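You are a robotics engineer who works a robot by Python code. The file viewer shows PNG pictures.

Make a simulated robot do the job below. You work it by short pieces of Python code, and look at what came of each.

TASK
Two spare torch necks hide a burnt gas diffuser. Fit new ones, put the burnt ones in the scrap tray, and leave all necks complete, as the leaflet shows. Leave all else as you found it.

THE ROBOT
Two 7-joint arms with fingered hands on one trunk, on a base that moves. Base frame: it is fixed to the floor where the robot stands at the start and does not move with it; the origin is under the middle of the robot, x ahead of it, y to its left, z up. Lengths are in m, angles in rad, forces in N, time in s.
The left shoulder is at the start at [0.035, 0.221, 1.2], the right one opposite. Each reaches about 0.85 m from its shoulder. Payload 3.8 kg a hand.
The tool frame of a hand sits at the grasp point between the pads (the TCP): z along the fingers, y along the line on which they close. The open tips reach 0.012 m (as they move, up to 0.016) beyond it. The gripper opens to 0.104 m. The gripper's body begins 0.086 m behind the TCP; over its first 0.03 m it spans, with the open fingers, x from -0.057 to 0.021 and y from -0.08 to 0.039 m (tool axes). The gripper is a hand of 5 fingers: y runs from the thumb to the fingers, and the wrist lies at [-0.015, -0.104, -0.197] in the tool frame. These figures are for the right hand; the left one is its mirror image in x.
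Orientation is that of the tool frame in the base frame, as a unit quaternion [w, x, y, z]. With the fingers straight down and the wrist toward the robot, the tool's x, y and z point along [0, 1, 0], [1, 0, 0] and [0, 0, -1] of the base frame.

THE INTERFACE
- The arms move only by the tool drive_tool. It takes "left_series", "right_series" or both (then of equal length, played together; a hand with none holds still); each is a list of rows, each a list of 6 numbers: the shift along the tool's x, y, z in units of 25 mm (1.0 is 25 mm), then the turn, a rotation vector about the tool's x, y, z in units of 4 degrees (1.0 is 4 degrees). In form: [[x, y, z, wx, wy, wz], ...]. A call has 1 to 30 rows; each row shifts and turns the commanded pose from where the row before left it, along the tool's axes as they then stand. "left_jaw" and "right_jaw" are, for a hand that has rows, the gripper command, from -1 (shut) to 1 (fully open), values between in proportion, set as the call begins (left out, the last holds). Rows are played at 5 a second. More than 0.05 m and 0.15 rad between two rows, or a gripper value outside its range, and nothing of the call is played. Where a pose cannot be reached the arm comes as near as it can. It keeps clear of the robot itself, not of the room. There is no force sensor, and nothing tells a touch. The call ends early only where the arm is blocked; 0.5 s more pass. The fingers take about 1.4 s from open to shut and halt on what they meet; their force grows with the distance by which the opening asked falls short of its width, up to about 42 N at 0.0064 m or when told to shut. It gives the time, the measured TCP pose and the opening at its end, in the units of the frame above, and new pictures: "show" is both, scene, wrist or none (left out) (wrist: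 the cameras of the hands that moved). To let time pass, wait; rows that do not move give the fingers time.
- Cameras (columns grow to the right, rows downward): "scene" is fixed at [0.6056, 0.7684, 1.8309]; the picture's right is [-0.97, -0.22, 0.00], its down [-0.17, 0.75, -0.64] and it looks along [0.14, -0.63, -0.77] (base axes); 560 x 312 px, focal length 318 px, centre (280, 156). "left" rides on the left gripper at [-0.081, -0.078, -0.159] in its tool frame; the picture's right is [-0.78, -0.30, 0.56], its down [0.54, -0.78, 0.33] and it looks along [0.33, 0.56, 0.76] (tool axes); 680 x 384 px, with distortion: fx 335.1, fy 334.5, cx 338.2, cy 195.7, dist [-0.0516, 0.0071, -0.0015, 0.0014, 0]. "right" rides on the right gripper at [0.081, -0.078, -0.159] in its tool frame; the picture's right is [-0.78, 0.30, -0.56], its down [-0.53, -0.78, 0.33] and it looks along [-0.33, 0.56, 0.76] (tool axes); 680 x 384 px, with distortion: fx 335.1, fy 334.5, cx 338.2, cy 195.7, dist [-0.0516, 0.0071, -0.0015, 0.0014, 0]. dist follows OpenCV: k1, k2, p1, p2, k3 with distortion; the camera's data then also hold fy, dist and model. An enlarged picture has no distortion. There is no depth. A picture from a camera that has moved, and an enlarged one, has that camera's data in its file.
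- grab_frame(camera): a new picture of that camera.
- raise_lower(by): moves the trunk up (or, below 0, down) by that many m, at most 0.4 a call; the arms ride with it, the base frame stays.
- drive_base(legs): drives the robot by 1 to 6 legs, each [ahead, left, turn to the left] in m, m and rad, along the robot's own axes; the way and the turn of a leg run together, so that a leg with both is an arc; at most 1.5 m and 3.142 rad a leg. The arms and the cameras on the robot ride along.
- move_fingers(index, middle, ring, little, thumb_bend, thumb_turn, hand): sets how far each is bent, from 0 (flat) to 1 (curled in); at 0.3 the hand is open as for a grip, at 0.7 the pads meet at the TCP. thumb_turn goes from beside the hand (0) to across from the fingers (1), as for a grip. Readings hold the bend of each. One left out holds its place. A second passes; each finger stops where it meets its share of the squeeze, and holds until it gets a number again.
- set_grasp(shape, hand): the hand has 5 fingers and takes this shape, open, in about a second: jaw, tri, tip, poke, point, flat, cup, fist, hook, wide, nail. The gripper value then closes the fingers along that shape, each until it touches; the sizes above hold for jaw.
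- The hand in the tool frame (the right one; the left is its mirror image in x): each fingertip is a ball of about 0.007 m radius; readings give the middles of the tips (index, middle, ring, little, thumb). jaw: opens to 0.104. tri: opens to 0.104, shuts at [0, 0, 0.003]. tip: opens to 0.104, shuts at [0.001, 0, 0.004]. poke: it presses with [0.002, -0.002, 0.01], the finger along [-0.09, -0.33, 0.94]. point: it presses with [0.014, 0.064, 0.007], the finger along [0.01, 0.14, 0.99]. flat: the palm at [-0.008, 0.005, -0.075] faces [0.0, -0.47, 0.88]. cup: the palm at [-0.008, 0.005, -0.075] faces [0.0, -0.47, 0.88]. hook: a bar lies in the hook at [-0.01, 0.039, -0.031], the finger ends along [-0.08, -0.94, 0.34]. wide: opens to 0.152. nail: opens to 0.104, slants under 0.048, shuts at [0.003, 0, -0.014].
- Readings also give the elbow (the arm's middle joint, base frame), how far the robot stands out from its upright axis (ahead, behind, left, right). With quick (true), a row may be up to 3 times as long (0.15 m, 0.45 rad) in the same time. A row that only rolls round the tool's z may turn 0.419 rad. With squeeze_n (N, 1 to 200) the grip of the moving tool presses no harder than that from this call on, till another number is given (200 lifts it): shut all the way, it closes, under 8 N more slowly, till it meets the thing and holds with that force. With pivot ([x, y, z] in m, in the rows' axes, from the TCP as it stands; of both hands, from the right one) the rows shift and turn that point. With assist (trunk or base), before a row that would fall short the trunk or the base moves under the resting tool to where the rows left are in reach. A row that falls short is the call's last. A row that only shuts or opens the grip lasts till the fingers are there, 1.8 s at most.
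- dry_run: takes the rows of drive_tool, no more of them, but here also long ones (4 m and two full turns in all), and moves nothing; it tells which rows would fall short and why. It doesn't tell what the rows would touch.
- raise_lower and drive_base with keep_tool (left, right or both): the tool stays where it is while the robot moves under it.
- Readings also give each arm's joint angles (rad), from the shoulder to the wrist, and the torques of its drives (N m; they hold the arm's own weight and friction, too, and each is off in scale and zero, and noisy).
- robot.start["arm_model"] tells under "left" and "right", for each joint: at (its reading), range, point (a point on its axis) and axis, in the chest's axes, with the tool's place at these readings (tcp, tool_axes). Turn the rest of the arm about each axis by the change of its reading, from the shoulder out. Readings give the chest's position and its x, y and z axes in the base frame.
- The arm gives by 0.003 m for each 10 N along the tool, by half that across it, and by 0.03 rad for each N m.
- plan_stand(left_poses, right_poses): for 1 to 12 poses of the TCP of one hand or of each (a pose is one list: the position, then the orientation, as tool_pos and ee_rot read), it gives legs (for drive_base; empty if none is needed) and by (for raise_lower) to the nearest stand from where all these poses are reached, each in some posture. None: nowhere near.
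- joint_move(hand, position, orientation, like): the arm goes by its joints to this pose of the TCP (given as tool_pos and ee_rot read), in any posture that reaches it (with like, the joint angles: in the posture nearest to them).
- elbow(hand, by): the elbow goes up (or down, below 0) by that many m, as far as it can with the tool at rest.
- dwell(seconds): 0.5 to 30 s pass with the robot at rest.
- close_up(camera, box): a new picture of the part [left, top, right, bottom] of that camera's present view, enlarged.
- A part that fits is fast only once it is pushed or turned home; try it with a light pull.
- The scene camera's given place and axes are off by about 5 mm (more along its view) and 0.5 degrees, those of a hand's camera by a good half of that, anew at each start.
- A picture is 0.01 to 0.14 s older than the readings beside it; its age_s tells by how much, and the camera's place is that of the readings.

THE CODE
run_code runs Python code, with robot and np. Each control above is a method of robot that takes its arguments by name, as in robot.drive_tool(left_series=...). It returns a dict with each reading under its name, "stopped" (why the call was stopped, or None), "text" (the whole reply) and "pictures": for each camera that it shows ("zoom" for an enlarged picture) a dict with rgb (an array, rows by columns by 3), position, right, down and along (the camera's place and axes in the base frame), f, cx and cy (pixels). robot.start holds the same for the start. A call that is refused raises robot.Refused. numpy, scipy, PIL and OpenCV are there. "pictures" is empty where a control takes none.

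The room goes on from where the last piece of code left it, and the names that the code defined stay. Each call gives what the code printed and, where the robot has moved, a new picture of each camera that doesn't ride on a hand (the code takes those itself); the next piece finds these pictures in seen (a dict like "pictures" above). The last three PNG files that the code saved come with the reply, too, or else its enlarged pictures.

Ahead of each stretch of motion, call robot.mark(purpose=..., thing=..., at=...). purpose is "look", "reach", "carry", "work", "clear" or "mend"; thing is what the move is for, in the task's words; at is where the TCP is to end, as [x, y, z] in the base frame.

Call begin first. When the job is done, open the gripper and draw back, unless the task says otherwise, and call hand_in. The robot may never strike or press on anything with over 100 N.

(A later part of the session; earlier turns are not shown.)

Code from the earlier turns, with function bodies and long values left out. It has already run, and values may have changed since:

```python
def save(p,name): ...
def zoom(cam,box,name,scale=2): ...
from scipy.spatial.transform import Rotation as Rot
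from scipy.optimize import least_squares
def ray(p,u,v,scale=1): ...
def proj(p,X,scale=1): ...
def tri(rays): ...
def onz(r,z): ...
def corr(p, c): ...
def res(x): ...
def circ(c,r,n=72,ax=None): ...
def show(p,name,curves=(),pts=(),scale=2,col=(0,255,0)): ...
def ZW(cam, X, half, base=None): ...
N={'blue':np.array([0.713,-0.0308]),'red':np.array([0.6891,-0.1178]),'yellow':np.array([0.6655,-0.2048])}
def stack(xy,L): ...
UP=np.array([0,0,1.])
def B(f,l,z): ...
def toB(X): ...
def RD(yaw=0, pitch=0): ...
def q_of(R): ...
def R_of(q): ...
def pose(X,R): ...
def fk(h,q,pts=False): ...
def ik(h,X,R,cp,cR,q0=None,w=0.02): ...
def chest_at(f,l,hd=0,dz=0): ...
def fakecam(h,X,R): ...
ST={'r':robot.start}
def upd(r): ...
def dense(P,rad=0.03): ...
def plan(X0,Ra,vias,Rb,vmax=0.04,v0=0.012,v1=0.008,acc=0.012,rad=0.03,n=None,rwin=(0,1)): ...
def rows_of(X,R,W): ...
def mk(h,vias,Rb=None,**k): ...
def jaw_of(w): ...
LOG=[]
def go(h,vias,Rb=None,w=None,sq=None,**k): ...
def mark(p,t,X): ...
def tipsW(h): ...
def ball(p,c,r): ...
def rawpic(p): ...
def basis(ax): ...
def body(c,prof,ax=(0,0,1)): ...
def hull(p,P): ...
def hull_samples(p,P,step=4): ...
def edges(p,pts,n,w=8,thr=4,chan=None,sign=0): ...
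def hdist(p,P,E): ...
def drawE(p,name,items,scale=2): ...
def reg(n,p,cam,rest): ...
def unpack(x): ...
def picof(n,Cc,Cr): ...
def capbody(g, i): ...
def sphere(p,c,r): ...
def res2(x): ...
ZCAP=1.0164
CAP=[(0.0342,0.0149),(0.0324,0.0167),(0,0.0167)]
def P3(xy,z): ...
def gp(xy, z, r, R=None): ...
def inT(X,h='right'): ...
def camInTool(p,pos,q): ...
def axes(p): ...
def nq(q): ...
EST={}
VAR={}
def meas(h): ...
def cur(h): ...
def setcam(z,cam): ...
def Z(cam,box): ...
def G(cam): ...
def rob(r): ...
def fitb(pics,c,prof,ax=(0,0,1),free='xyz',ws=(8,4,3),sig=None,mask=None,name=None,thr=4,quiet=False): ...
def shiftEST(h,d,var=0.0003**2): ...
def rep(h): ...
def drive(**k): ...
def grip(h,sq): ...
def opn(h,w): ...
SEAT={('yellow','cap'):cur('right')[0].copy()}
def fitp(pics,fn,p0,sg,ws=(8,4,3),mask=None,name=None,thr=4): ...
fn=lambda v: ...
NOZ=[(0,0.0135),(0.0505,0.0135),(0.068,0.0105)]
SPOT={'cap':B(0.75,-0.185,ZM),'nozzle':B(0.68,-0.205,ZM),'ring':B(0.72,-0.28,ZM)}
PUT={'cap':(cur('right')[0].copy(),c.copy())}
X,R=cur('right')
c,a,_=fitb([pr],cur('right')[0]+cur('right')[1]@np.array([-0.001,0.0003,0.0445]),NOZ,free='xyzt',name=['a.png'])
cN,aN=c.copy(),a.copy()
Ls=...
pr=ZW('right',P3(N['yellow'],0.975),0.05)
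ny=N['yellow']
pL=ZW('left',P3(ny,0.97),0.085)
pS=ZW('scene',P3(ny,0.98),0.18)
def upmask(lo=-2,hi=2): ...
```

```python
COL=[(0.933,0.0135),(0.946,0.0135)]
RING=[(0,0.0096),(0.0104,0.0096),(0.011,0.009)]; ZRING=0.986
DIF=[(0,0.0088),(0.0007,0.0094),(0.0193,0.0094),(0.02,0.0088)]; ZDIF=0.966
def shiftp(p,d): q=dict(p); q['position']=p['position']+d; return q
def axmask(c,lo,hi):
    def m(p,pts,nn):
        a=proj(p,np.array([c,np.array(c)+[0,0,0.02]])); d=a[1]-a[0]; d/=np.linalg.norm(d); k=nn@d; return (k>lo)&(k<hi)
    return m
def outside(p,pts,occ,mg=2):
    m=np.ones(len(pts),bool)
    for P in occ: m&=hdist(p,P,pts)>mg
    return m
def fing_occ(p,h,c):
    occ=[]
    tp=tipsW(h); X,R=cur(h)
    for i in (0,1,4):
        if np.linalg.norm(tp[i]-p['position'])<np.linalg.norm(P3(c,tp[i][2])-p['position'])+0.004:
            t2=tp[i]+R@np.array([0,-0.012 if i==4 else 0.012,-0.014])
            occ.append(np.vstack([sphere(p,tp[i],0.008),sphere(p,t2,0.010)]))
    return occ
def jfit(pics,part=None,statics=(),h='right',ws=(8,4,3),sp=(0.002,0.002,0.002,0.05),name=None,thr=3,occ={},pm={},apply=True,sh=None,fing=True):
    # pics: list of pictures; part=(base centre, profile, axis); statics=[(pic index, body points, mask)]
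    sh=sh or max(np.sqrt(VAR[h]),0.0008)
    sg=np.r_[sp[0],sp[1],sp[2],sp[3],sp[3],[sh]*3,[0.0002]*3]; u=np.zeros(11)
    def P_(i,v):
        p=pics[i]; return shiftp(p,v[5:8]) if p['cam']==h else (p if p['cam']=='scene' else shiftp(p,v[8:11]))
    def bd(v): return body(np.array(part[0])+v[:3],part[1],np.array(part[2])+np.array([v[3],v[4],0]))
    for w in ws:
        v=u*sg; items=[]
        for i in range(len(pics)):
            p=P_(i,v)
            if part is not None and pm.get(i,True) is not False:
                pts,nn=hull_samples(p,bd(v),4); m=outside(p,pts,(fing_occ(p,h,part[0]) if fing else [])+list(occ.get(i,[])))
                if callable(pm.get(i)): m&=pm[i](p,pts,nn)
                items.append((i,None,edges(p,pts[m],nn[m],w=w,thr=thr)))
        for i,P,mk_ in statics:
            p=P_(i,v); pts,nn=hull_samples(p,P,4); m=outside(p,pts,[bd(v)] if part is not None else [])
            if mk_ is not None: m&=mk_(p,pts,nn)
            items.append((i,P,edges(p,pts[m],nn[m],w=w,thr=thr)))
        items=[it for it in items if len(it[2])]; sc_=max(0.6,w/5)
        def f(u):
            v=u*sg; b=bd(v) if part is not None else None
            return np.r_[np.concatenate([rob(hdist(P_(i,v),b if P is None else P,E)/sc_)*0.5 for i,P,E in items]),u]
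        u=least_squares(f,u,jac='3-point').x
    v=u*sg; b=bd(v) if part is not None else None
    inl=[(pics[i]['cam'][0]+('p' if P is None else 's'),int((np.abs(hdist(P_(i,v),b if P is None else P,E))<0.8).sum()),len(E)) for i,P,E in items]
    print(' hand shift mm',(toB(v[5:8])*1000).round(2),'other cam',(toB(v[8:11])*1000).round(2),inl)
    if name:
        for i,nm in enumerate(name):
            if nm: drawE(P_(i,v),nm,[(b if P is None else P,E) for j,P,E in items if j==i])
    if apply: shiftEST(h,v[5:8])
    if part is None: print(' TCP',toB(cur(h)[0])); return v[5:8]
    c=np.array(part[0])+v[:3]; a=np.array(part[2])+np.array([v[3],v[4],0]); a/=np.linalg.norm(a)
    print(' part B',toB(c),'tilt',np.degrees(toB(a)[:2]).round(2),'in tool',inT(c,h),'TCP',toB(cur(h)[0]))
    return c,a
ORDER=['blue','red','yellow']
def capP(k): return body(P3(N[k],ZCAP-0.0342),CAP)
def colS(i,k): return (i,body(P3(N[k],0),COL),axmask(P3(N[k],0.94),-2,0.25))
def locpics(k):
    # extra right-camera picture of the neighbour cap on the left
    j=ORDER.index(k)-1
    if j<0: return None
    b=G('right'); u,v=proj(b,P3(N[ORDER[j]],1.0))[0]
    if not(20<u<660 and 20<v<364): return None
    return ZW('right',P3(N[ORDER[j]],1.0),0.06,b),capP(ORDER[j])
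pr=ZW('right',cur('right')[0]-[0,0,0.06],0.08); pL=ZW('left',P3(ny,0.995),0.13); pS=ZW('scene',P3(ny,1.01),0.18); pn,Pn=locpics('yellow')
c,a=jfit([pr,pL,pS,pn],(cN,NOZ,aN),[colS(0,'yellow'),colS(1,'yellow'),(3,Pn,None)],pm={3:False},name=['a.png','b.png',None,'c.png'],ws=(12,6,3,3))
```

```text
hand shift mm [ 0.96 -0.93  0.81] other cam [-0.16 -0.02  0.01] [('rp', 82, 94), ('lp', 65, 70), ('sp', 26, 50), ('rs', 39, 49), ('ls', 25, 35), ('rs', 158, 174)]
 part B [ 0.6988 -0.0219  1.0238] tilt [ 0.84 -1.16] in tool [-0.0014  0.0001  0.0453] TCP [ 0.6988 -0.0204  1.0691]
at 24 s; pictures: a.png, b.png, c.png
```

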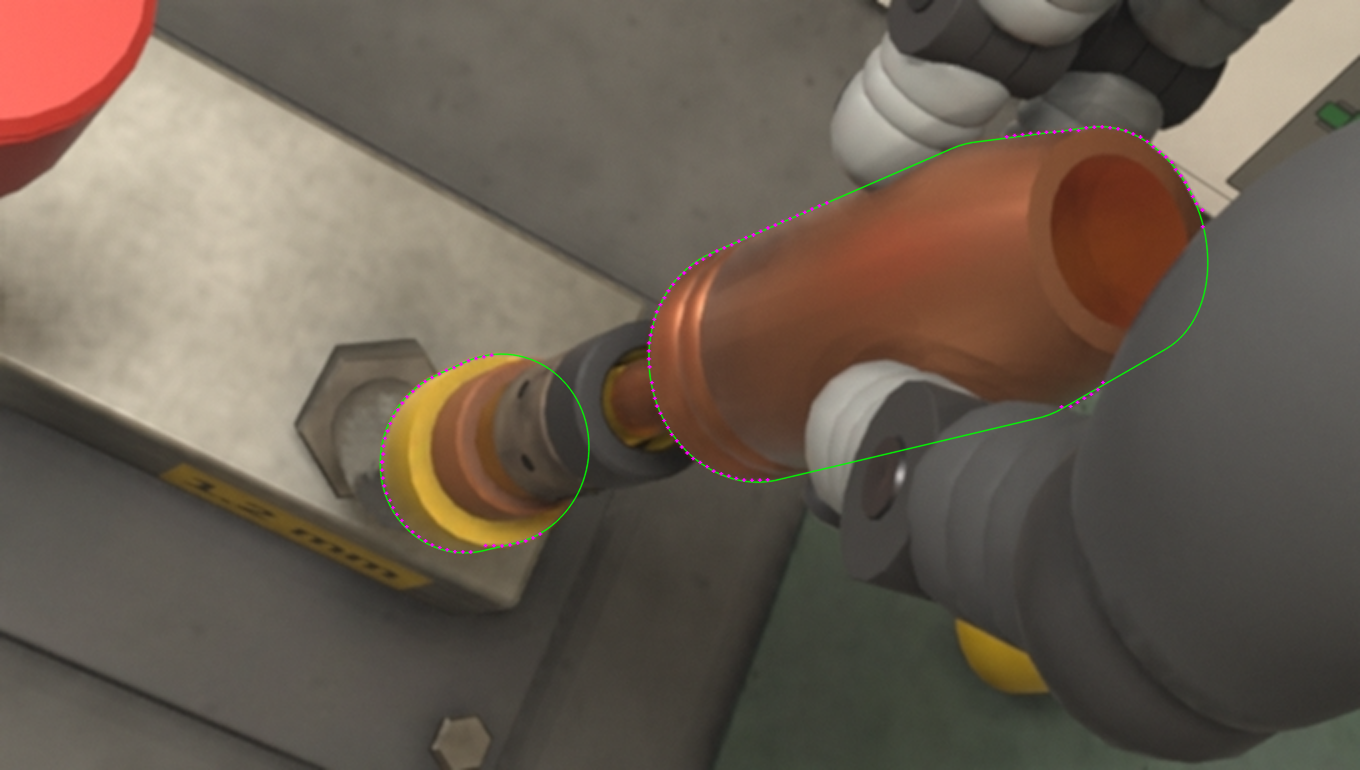

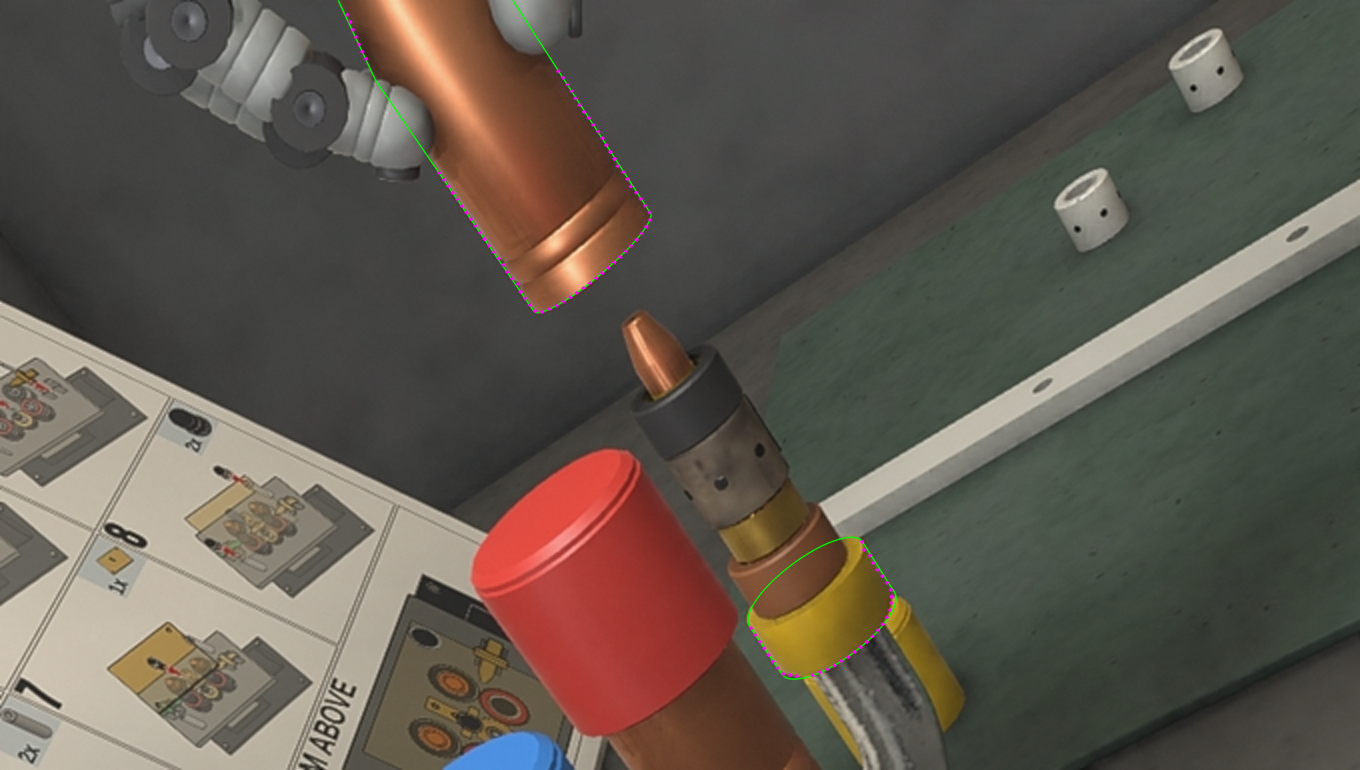

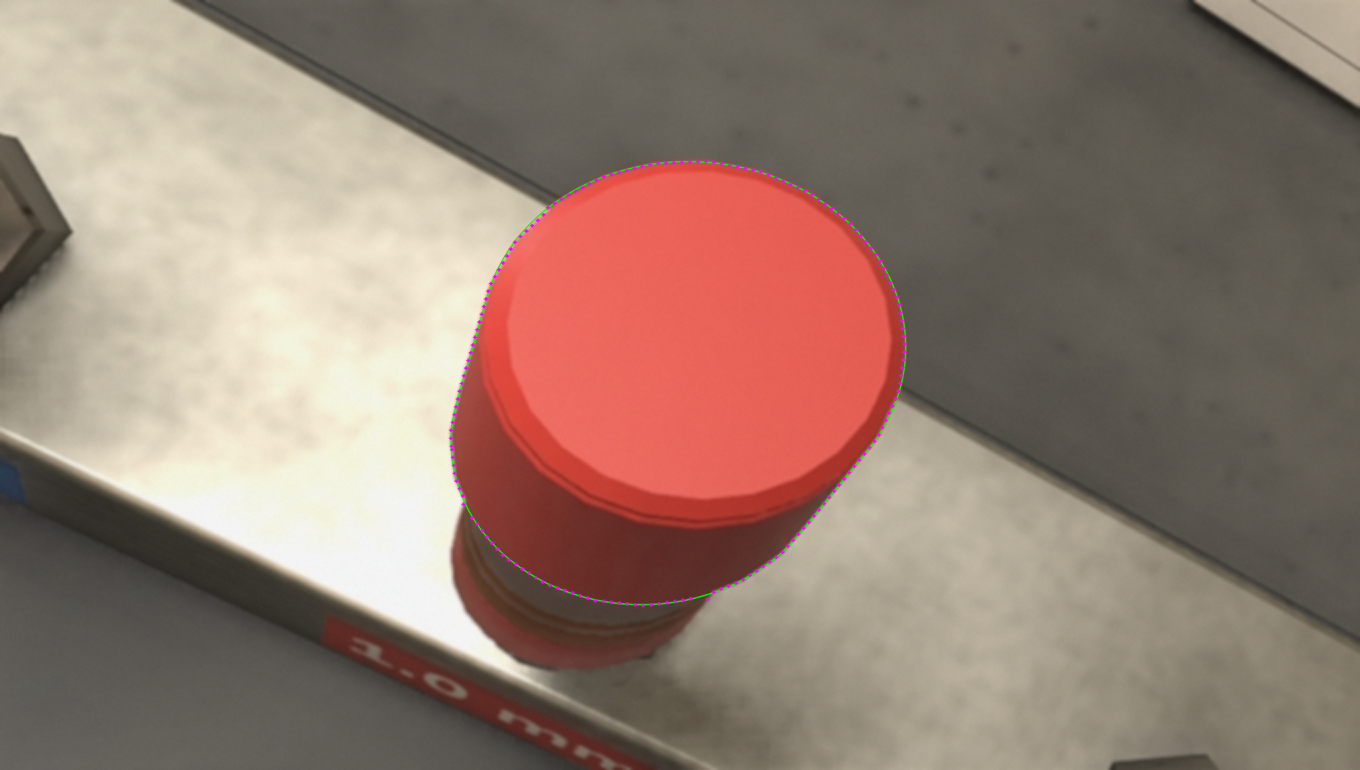

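```python
def drive(**k):
    r=upd(robot.drive_tool(**k)); LOG.append((k,r['time'],r['left_tool_pos'],r['left_ee_rot'],r['right_tool_pos'],r['right_ee_rot']))
    for h in ('left','right'):
        if h+'_series' in k:
            X,R=EST[h]; dist=0
            for row in k[h+'_series']:
                X=X+R@np.array(row[:3])*0.025; R=R@Rot.from_rotvec(np.array(row[3:])*np.radians(4)).as_matrix(); dist+=np.linalg.norm(row[:3])*0.025
            Xm,Rm=meas(h); P=VAR[h]+0.0002**2+min(0.008*dist,0.0008)**2; inn=Xm-X; ST['inn'][h]=inn
            if r['stopped'] or np.linalg.norm(inn)>0.004: P=1; print('!! large deviation',h,inn)
            K=P/(P+0.0006**2); VAR[h]=(1-K)*P
            dR=Rot.from_matrix(R.T@Rm).as_rotvec(); kr=0.5 if np.linalg.norm(dR)<0.003 else 1
            EST[h]=(X+K*inn,R@Rot.from_rotvec(kr*dR).as_matrix()); rep(h)
    return r
HELD={}
def hold(c,a,h='right'): X,R=cur(h); HELD[h]=(R.T@(c-X),R.T@a)
def heldW(h='right'): X,R=cur(h); return X+R@HELD[h][0],R@HELD[h][1]
def upright(h='right',R=None):
    R=RD() if R is None else R; a=R@HELD[h][1]; v=np.cross(a,UP); n=np.linalg.norm(v)
    return R if n<1e-9 else Rot.from_rotvec(v/n*np.arcsin(n)).as_matrix()@R
def tcp_for(c,R,h='right'): return np.array(c)-R@HELD[h][0]
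hold(c,a); Rn=upright(); T=tcp_for(SPOT['nozzle']+[0,0,0.0002],Rn)
mark('carry','nozzle of the yellow neck',T)
go('right',[B(0.685,-0.17,1.07),T+[0,0,0.07],T],Rn,rad=[0.09,0.04],v1=0.003,acc=0.007)
pr=ZW('right',cur('right')[0]-[0,0,0.02],0.07); pL=ZW('left',SPOT['nozzle']+[0,0,0.025],0.14); pS=ZW('scene',SPOT['nozzle']+[0,0,0.03],0.2)
c,a=heldW(); c,a=jfit([pr,pL,pS],(c,NOZ,a),name=['a.png','b.png','c.png'])
```

```text
right t 27.6 B [ 0.6798 -0.2021  0.8694] innov mm [ 0.8  0.8 -0.6] rot [-0.9  -1.08 -0.18] w 0.0152 q [0.623, 1.325, -0.922, 2.224, 0.592, -1.031, 1.051]
 hand shift mm [0.45 0.15 0.26] other cam [-0.28 -0.01 -0.11] [('rp', 90, 97), ('lp', 71, 84), ('sp', 15, 43)]
 part B [ 0.6808 -0.204   0.8252] tilt [-0.41  0.48] in tool [-0.0012 -0.0002  0.0445] TCP [ 0.6803 -0.2019  0.8696]
at 28 s; pictures: scene, a.png, b.png, c.png
```

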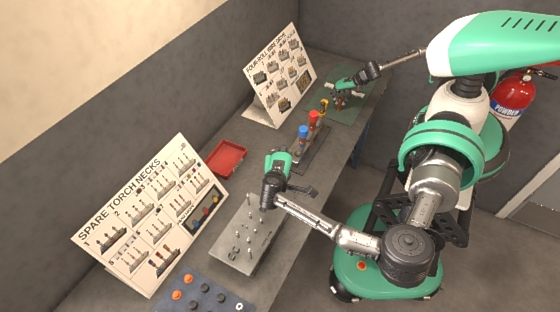

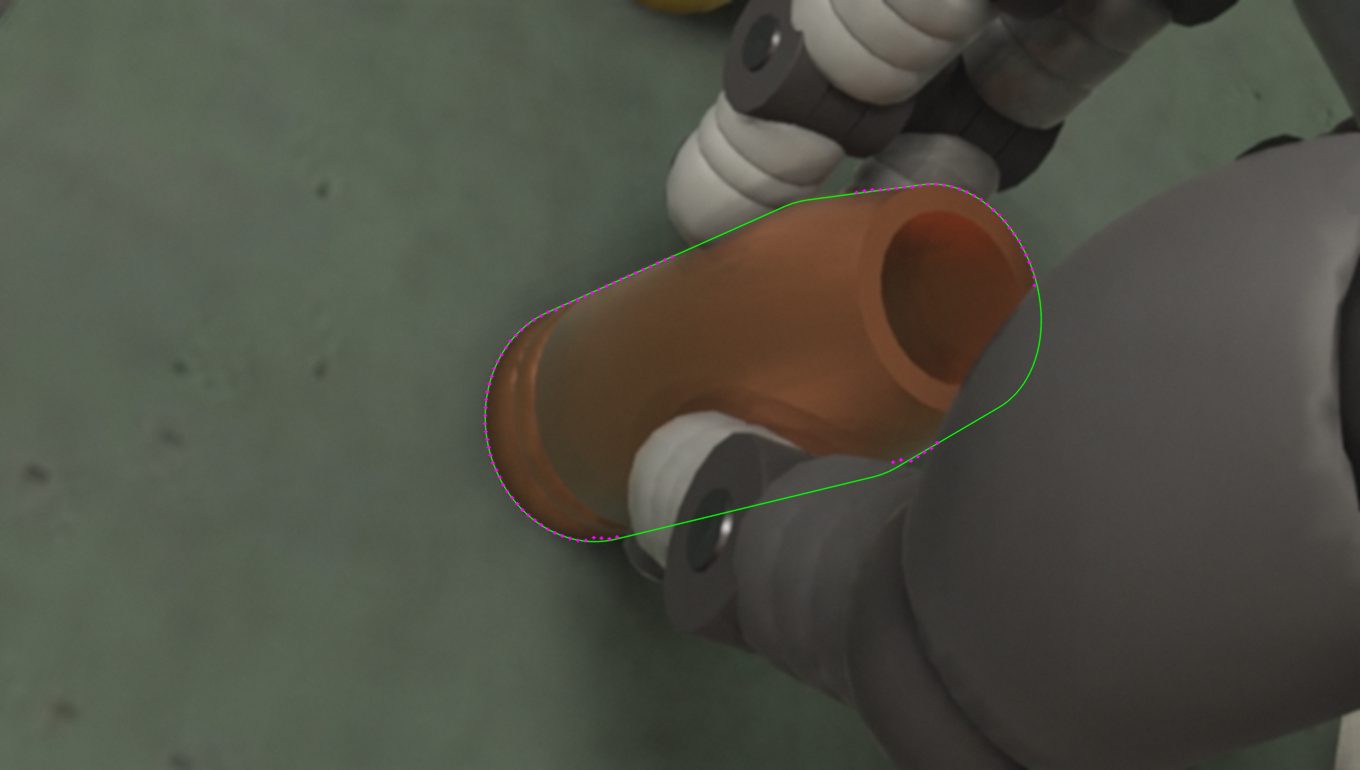

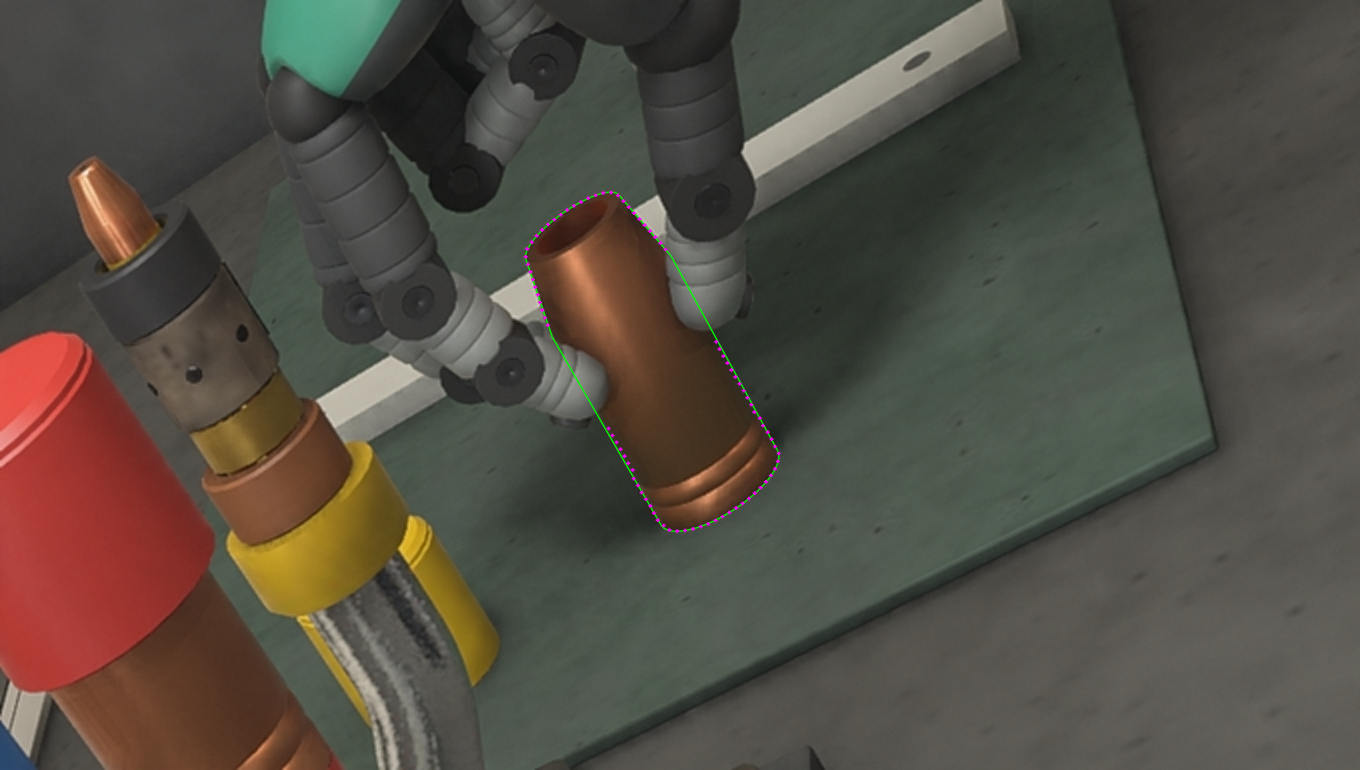

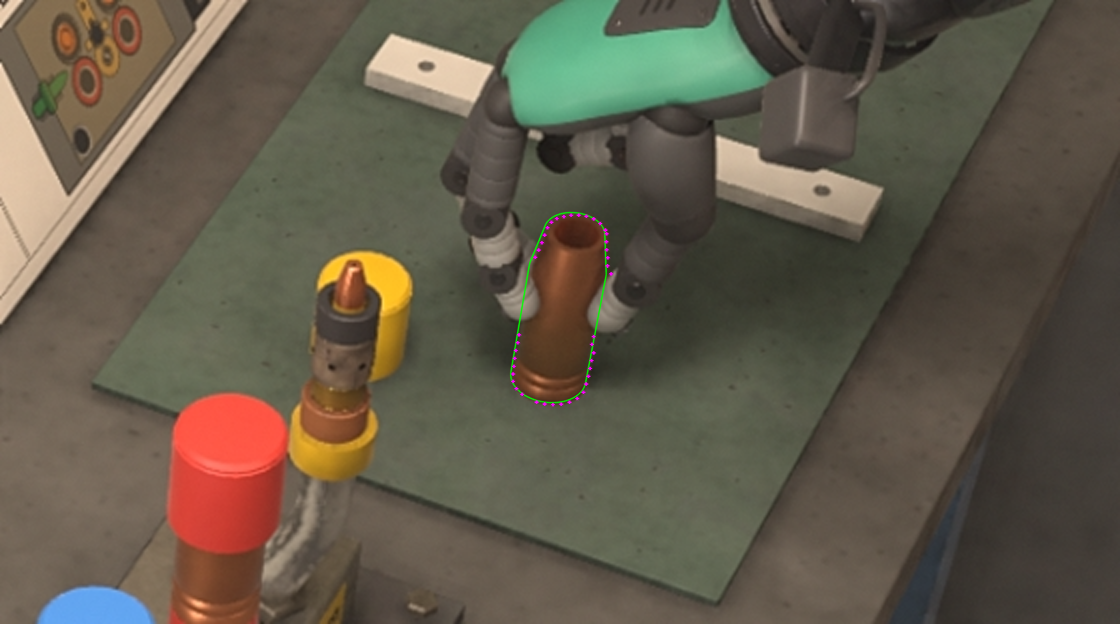

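```python
X,R=cur('right')
mark('clear','nozzle of the yellow neck',X+[0,0,0.05])
opn('right',0.044)
pr=ZW('right',cur('right')[0]-[0,0,0.02],0.07); pL=ZW('left',SPOT['nozzle']+[0,0,0.025],0.14); pS=ZW('scene',SPOT['nozzle']+[0,0,0.03],0.2)
c,a=jfit([pr,pL,pS],(c,NOZ,UP),sp=(0.002,0.002,0.002,1e-5)); PUT['nozzle']=(cur('right')[0].copy(),c.copy())
OFFG=np.array([-0.001,0.0003,0])
def gp(xy,z,R=None,off=None):
    R=RD() if R is None else R
    return P3(xy,z)-R@(OFFG if off is None else np.array(off))
T=gp(ny,0.9962,off=[-0.0007,0.0007,0])
mark('reach','black ring of the yellow neck',T)
X,R=cur('right')
go('right',[X+[0,0,0.11],B(0.695,-0.10,1.055),P3(T,1.05),T],RD(),rad=[0.06,0.05,0.025],v1=0.005,acc=0.009)
def look(k,z=0.985,hr=0.06,hl=0.09):
    pics=[ZW('right',P3(N[k],z-0.012),hr),ZW('left',P3(N[k],z),hl),ZW('scene',P3(N[k],z),0.18)]
    st=[colS(0,k),colS(1,k)]; pm={}
    lp=locpics(k)
    if lp: pics.append(lp[0]); st.append((3,lp[1],None)); pm[3]=False
    return pics,st,pm
pics,st,pm=look('yellow')
jfit(pics,None,st,name=['a.png','b.png'],ws=(12,6,3)); print('ring in tool',inT(P3(ny,0.9915)),ST['r']['right_fingertips'])
```

```text
right t 29.3 B [ 0.6803 -0.2019  0.8694] innov mm [-0.2  0.1 -0.7] rot [-0.9  -1.08 -0.17] w 0.0439 q [0.623, 1.325, -0.923, 2.224, 0.59, -1.031, 1.051]
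 hand shift mm [-0.32 -0.    0.33] other cam [-0.31  0.01 -0.13] [('rp', 144, 164), ('lp', 95, 111), ('sp', 31, 60)]
 part B [ 0.6807 -0.204   0.8249] tilt [0. 0.] in tool [-0.0013  0.0001  0.0449] TCP [ 0.6799 -0.2019  0.8698]
right t 32.1 B [ 0.6966 -0.0209  0.9964] innov mm [-0.8 -1.1  0.2] rot [ 0.04 -0.07 -0.01] w 0.0435 q [1.073, 0.686, -1.004, 2.182, 0.656, -1.726, 1.14]
 hand shift mm [ 0.04  0.12 -0.03] other cam [-0.3  -0.12  0.06] [('rs', 44, 71), ('ls', 33, 50), ('rs', 166, 180)]
 TCP [ 0.6966 -0.0207  0.9963]
ring in tool [-0.0001  0.0012  0.0048] [[0.0086, 0.029, 0.0036], [-0.0081, 0.0289, 0.0043], [-0.025, -0.0074, -0.0547], [-0.0356, -0.0077, -0.0618], [-0.0003, -0.0295, 0.0026]]
at 32 s; pictures: scene, a.png, b.png
```

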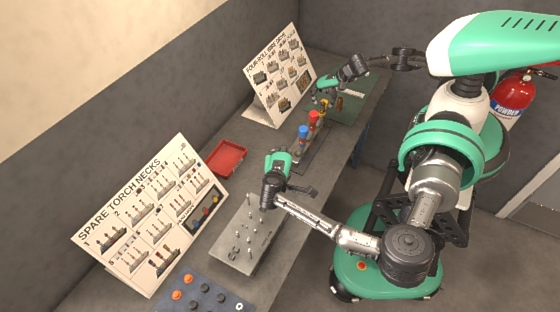

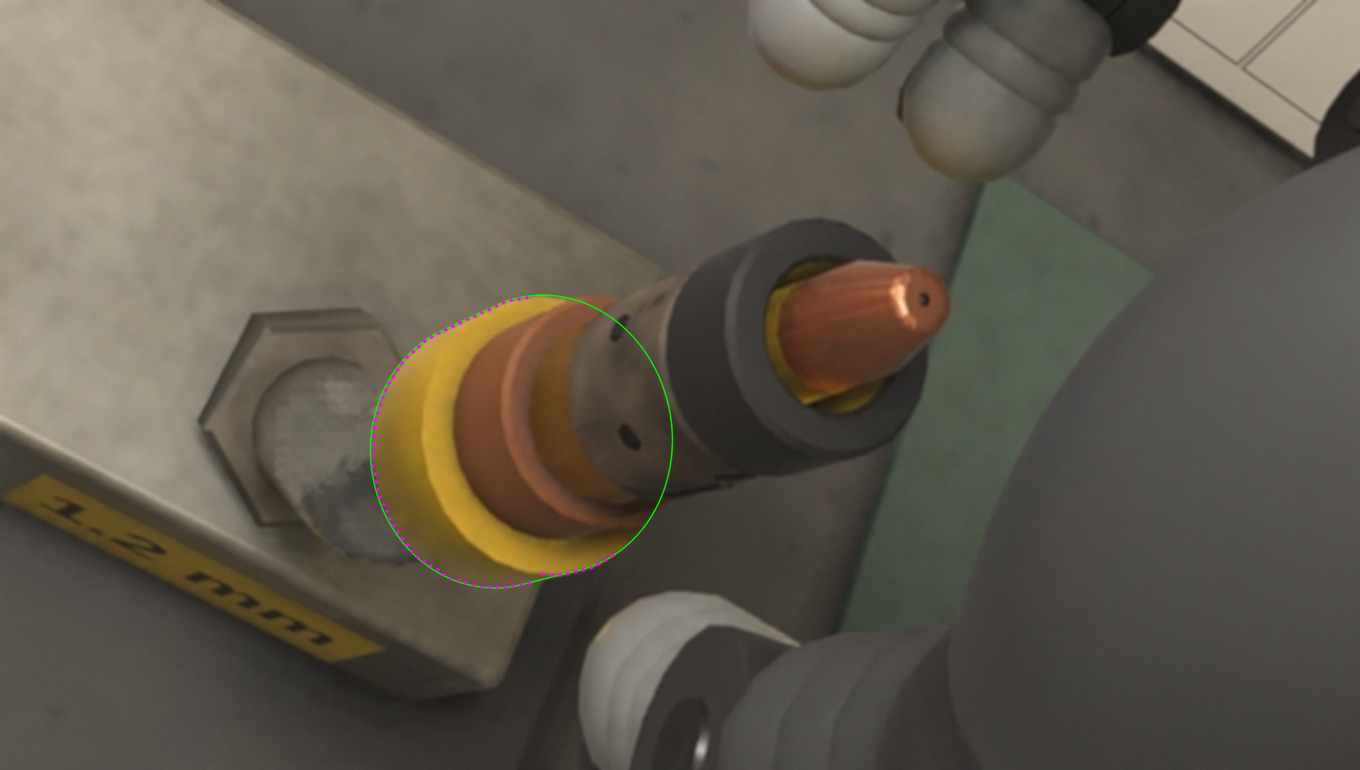

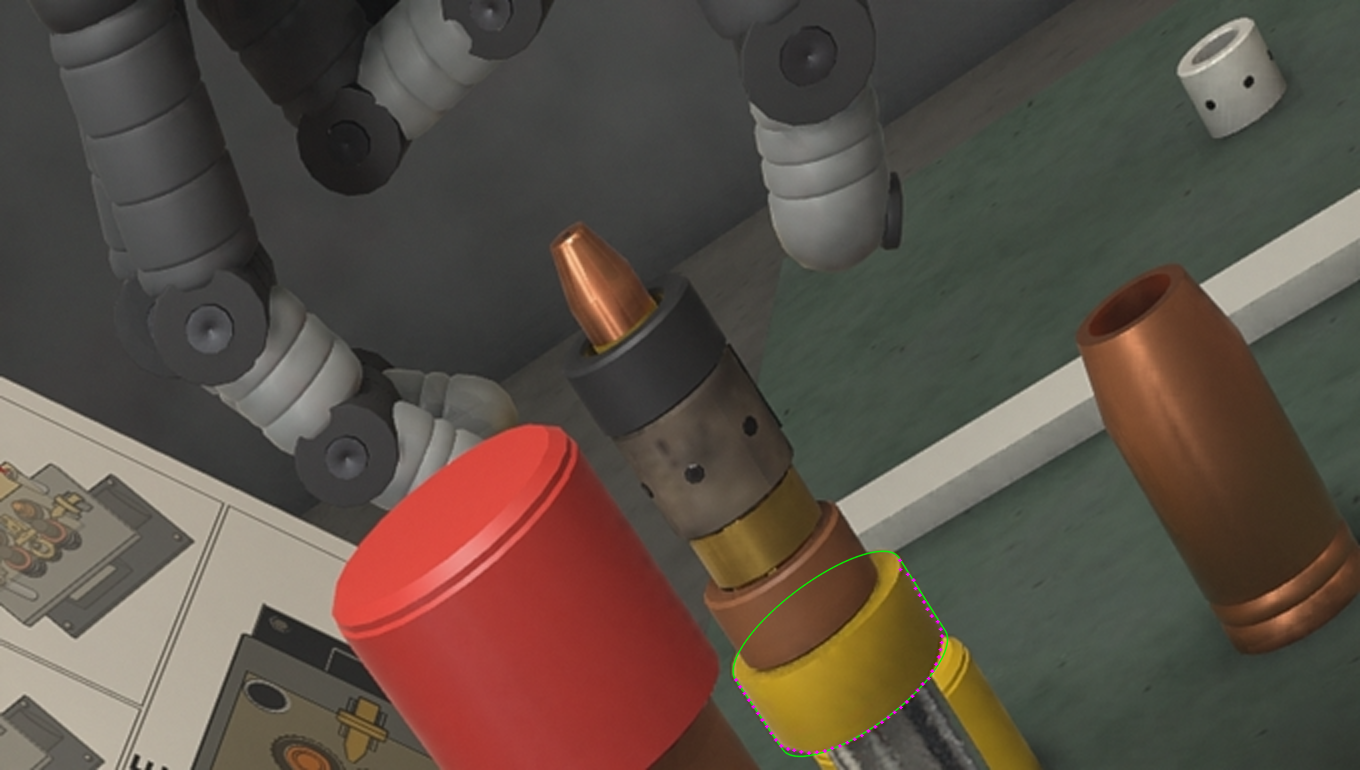

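```python
ZM=0.8249
for k in SPOT: SPOT[k][2]=ZM
X,R=cur('right')
mark('work','black ring of the yellow neck',X+[0,0,0.036])
grip('right',12)
pL0=ZW('left',P3(ny,0.99),0.075); show(pL0,'c.png')
X,R=cur('right'); o=inT(P3(ny,ZRING)); go('right',[X+[0,0,0.036]],vmax=0.009,v0=0.002,acc=0.001,v1=0.006)
pics,st,pm=look('yellow',z=0.995)
c,a=jfit(pics,(cur('right')[0]+cur('right')[1]@o,RING,UP),st,pm=pm,name=['a.png','b.png'],thr=1.5)
```

```text
right t 34.2 B [ 0.6965 -0.0209  0.9964] innov mm [-0.6 -0.7  0.2] rot [ 0.06 -0.1  -0.03] w 0.0116 q [1.072, 0.686, -1.004, 2.182, 0.656, -1.726, 1.138]
[[0.0083, 0.0109, 0.0037], [-0.0088, 0.0132, 0.0028], [0.0002, -0.0126, 0.0033]]
right t 36.0 B [ 0.6957 -0.0209  1.032 ] innov mm [-2.2  0.1 -1.2] rot [ 0.12 -0.11 -0.03] w 0.0115 q [1.15, 0.665, -0.967, 2.182, 0.735, -1.794, 1.134]
 hand shift mm [-0.12  0.2  -0.85] other cam [-0.36 -0.13  0.08] [('rp', 31, 55), ('lp', 20, 28), ('sp', 5, 12), ('rs', 54, 69), ('ls', 12, 26), ('rs', 161, 178)]
 part B [ 0.6972 -0.0216  1.0212] tilt [2.08 0.24] in tool [-0.0009  0.0016  0.0099] TCP [ 0.6955 -0.0207  1.0311]
at 36 s; pictures: scene, c.png, a.png, b.png
```

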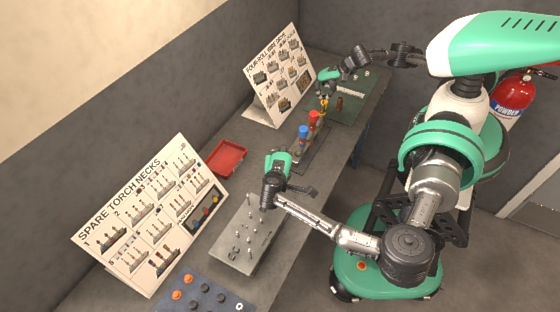

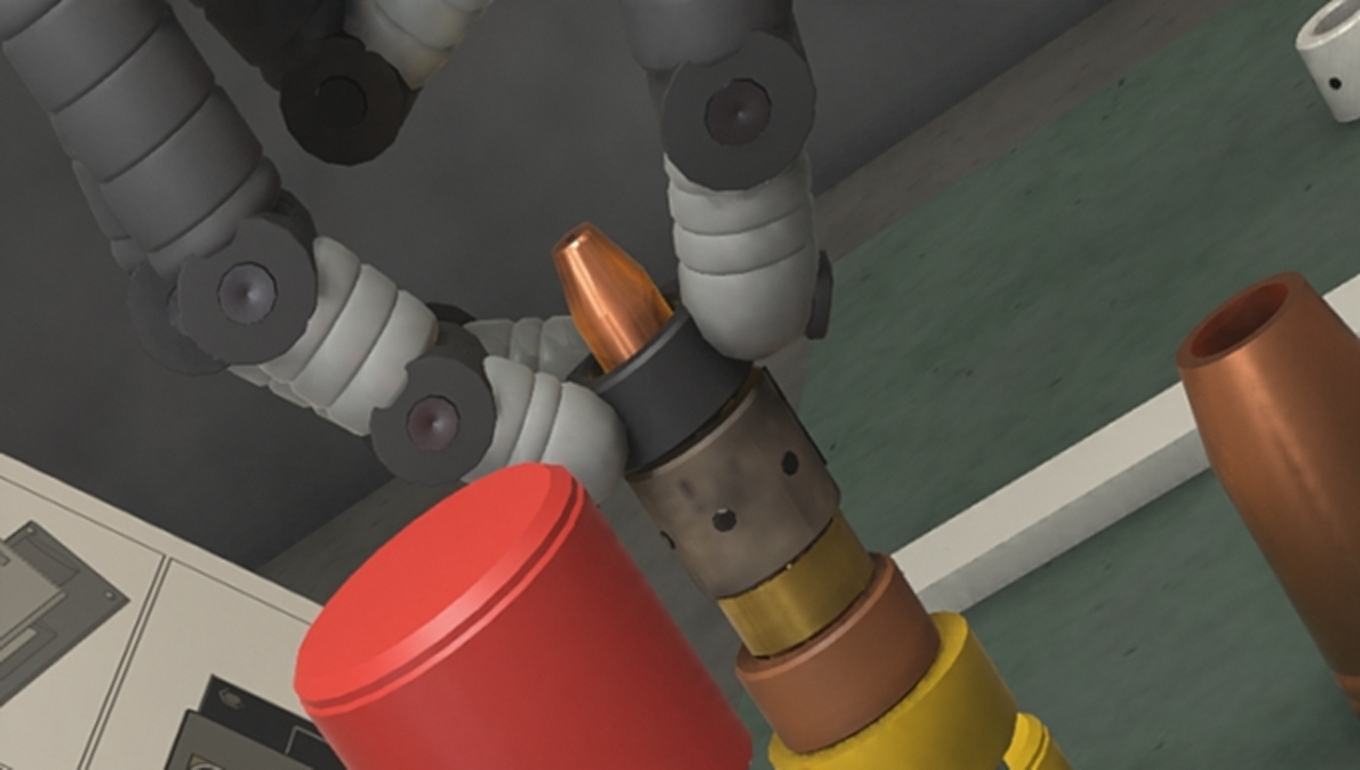

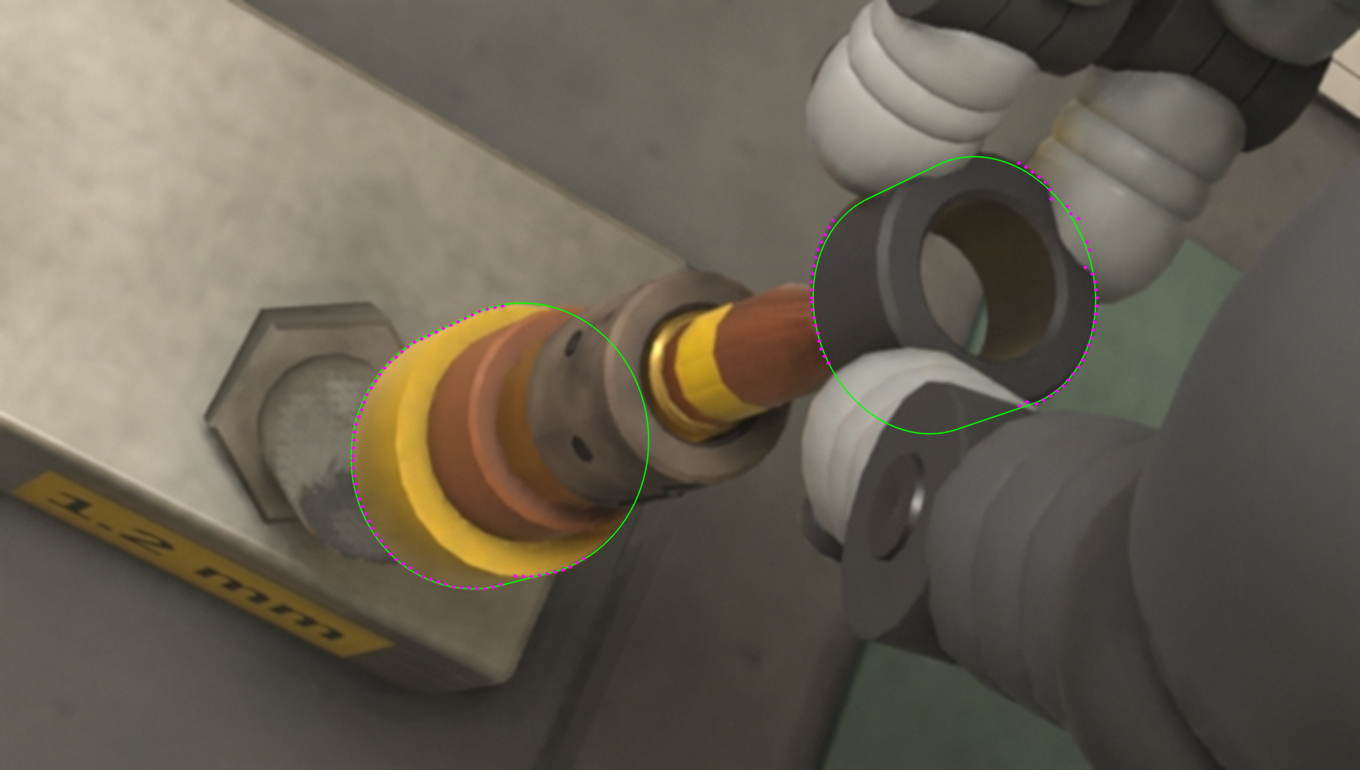

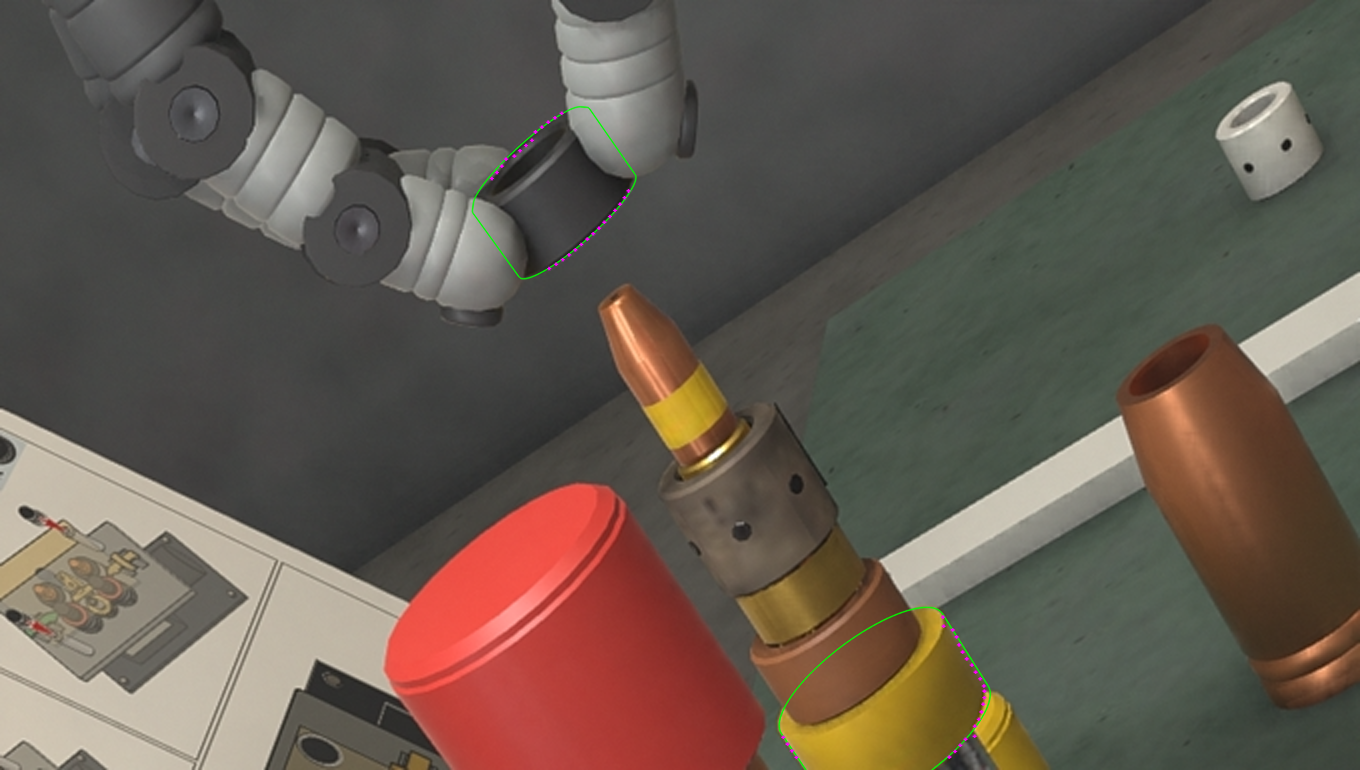

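```python
hold(c,a); T=tcp_for(SPOT['ring'],RD()); T[2]=ZM+0.0118
mark('carry','black ring of the yellow neck',T)
go('right',[B(0.71,-0.20,1.04),T+[0,0,0.09],T],RD(),rad=[0.1,0.05],v1=0.003,acc=0.007)
pr=ZW('right',cur('right')[0]-[0,0,0.005],0.05); pL=ZW('left',SPOT['ring']+[0,0,0.01],0.14); pS=ZW('scene',SPOT['ring']+[0,0,0.01],0.2)
c,a=heldW(); c,a=jfit([pr,pL,pS],(c,RING,a),name=['a.png','b.png','c.png'],thr=1.5)
```

```text
right t 39.1 B [ 0.7187 -0.2795  0.8365] innov mm [ 0.6 -0.5 -0.3] rot [ 0.18 -0.08 -0.1 ] w 0.0105 q [0.552, 1.326, -0.846, 1.936, 0.764, -0.805, 0.798]
 hand shift mm [ 0.36  0.33 -1.16] other cam [-0.01 -0.04  0.08] [('rp', 39, 61), ('lp', 6, 18), ('sp', 8, 9)]
 part B [ 0.7195 -0.2793  0.8268] tilt [0.1 0.3] in tool [-0.0002  0.0004  0.0085] TCP [ 0.7191 -0.2791  0.8353]
at 39 s; pictures: scene, a.png, b.png, c.png
```

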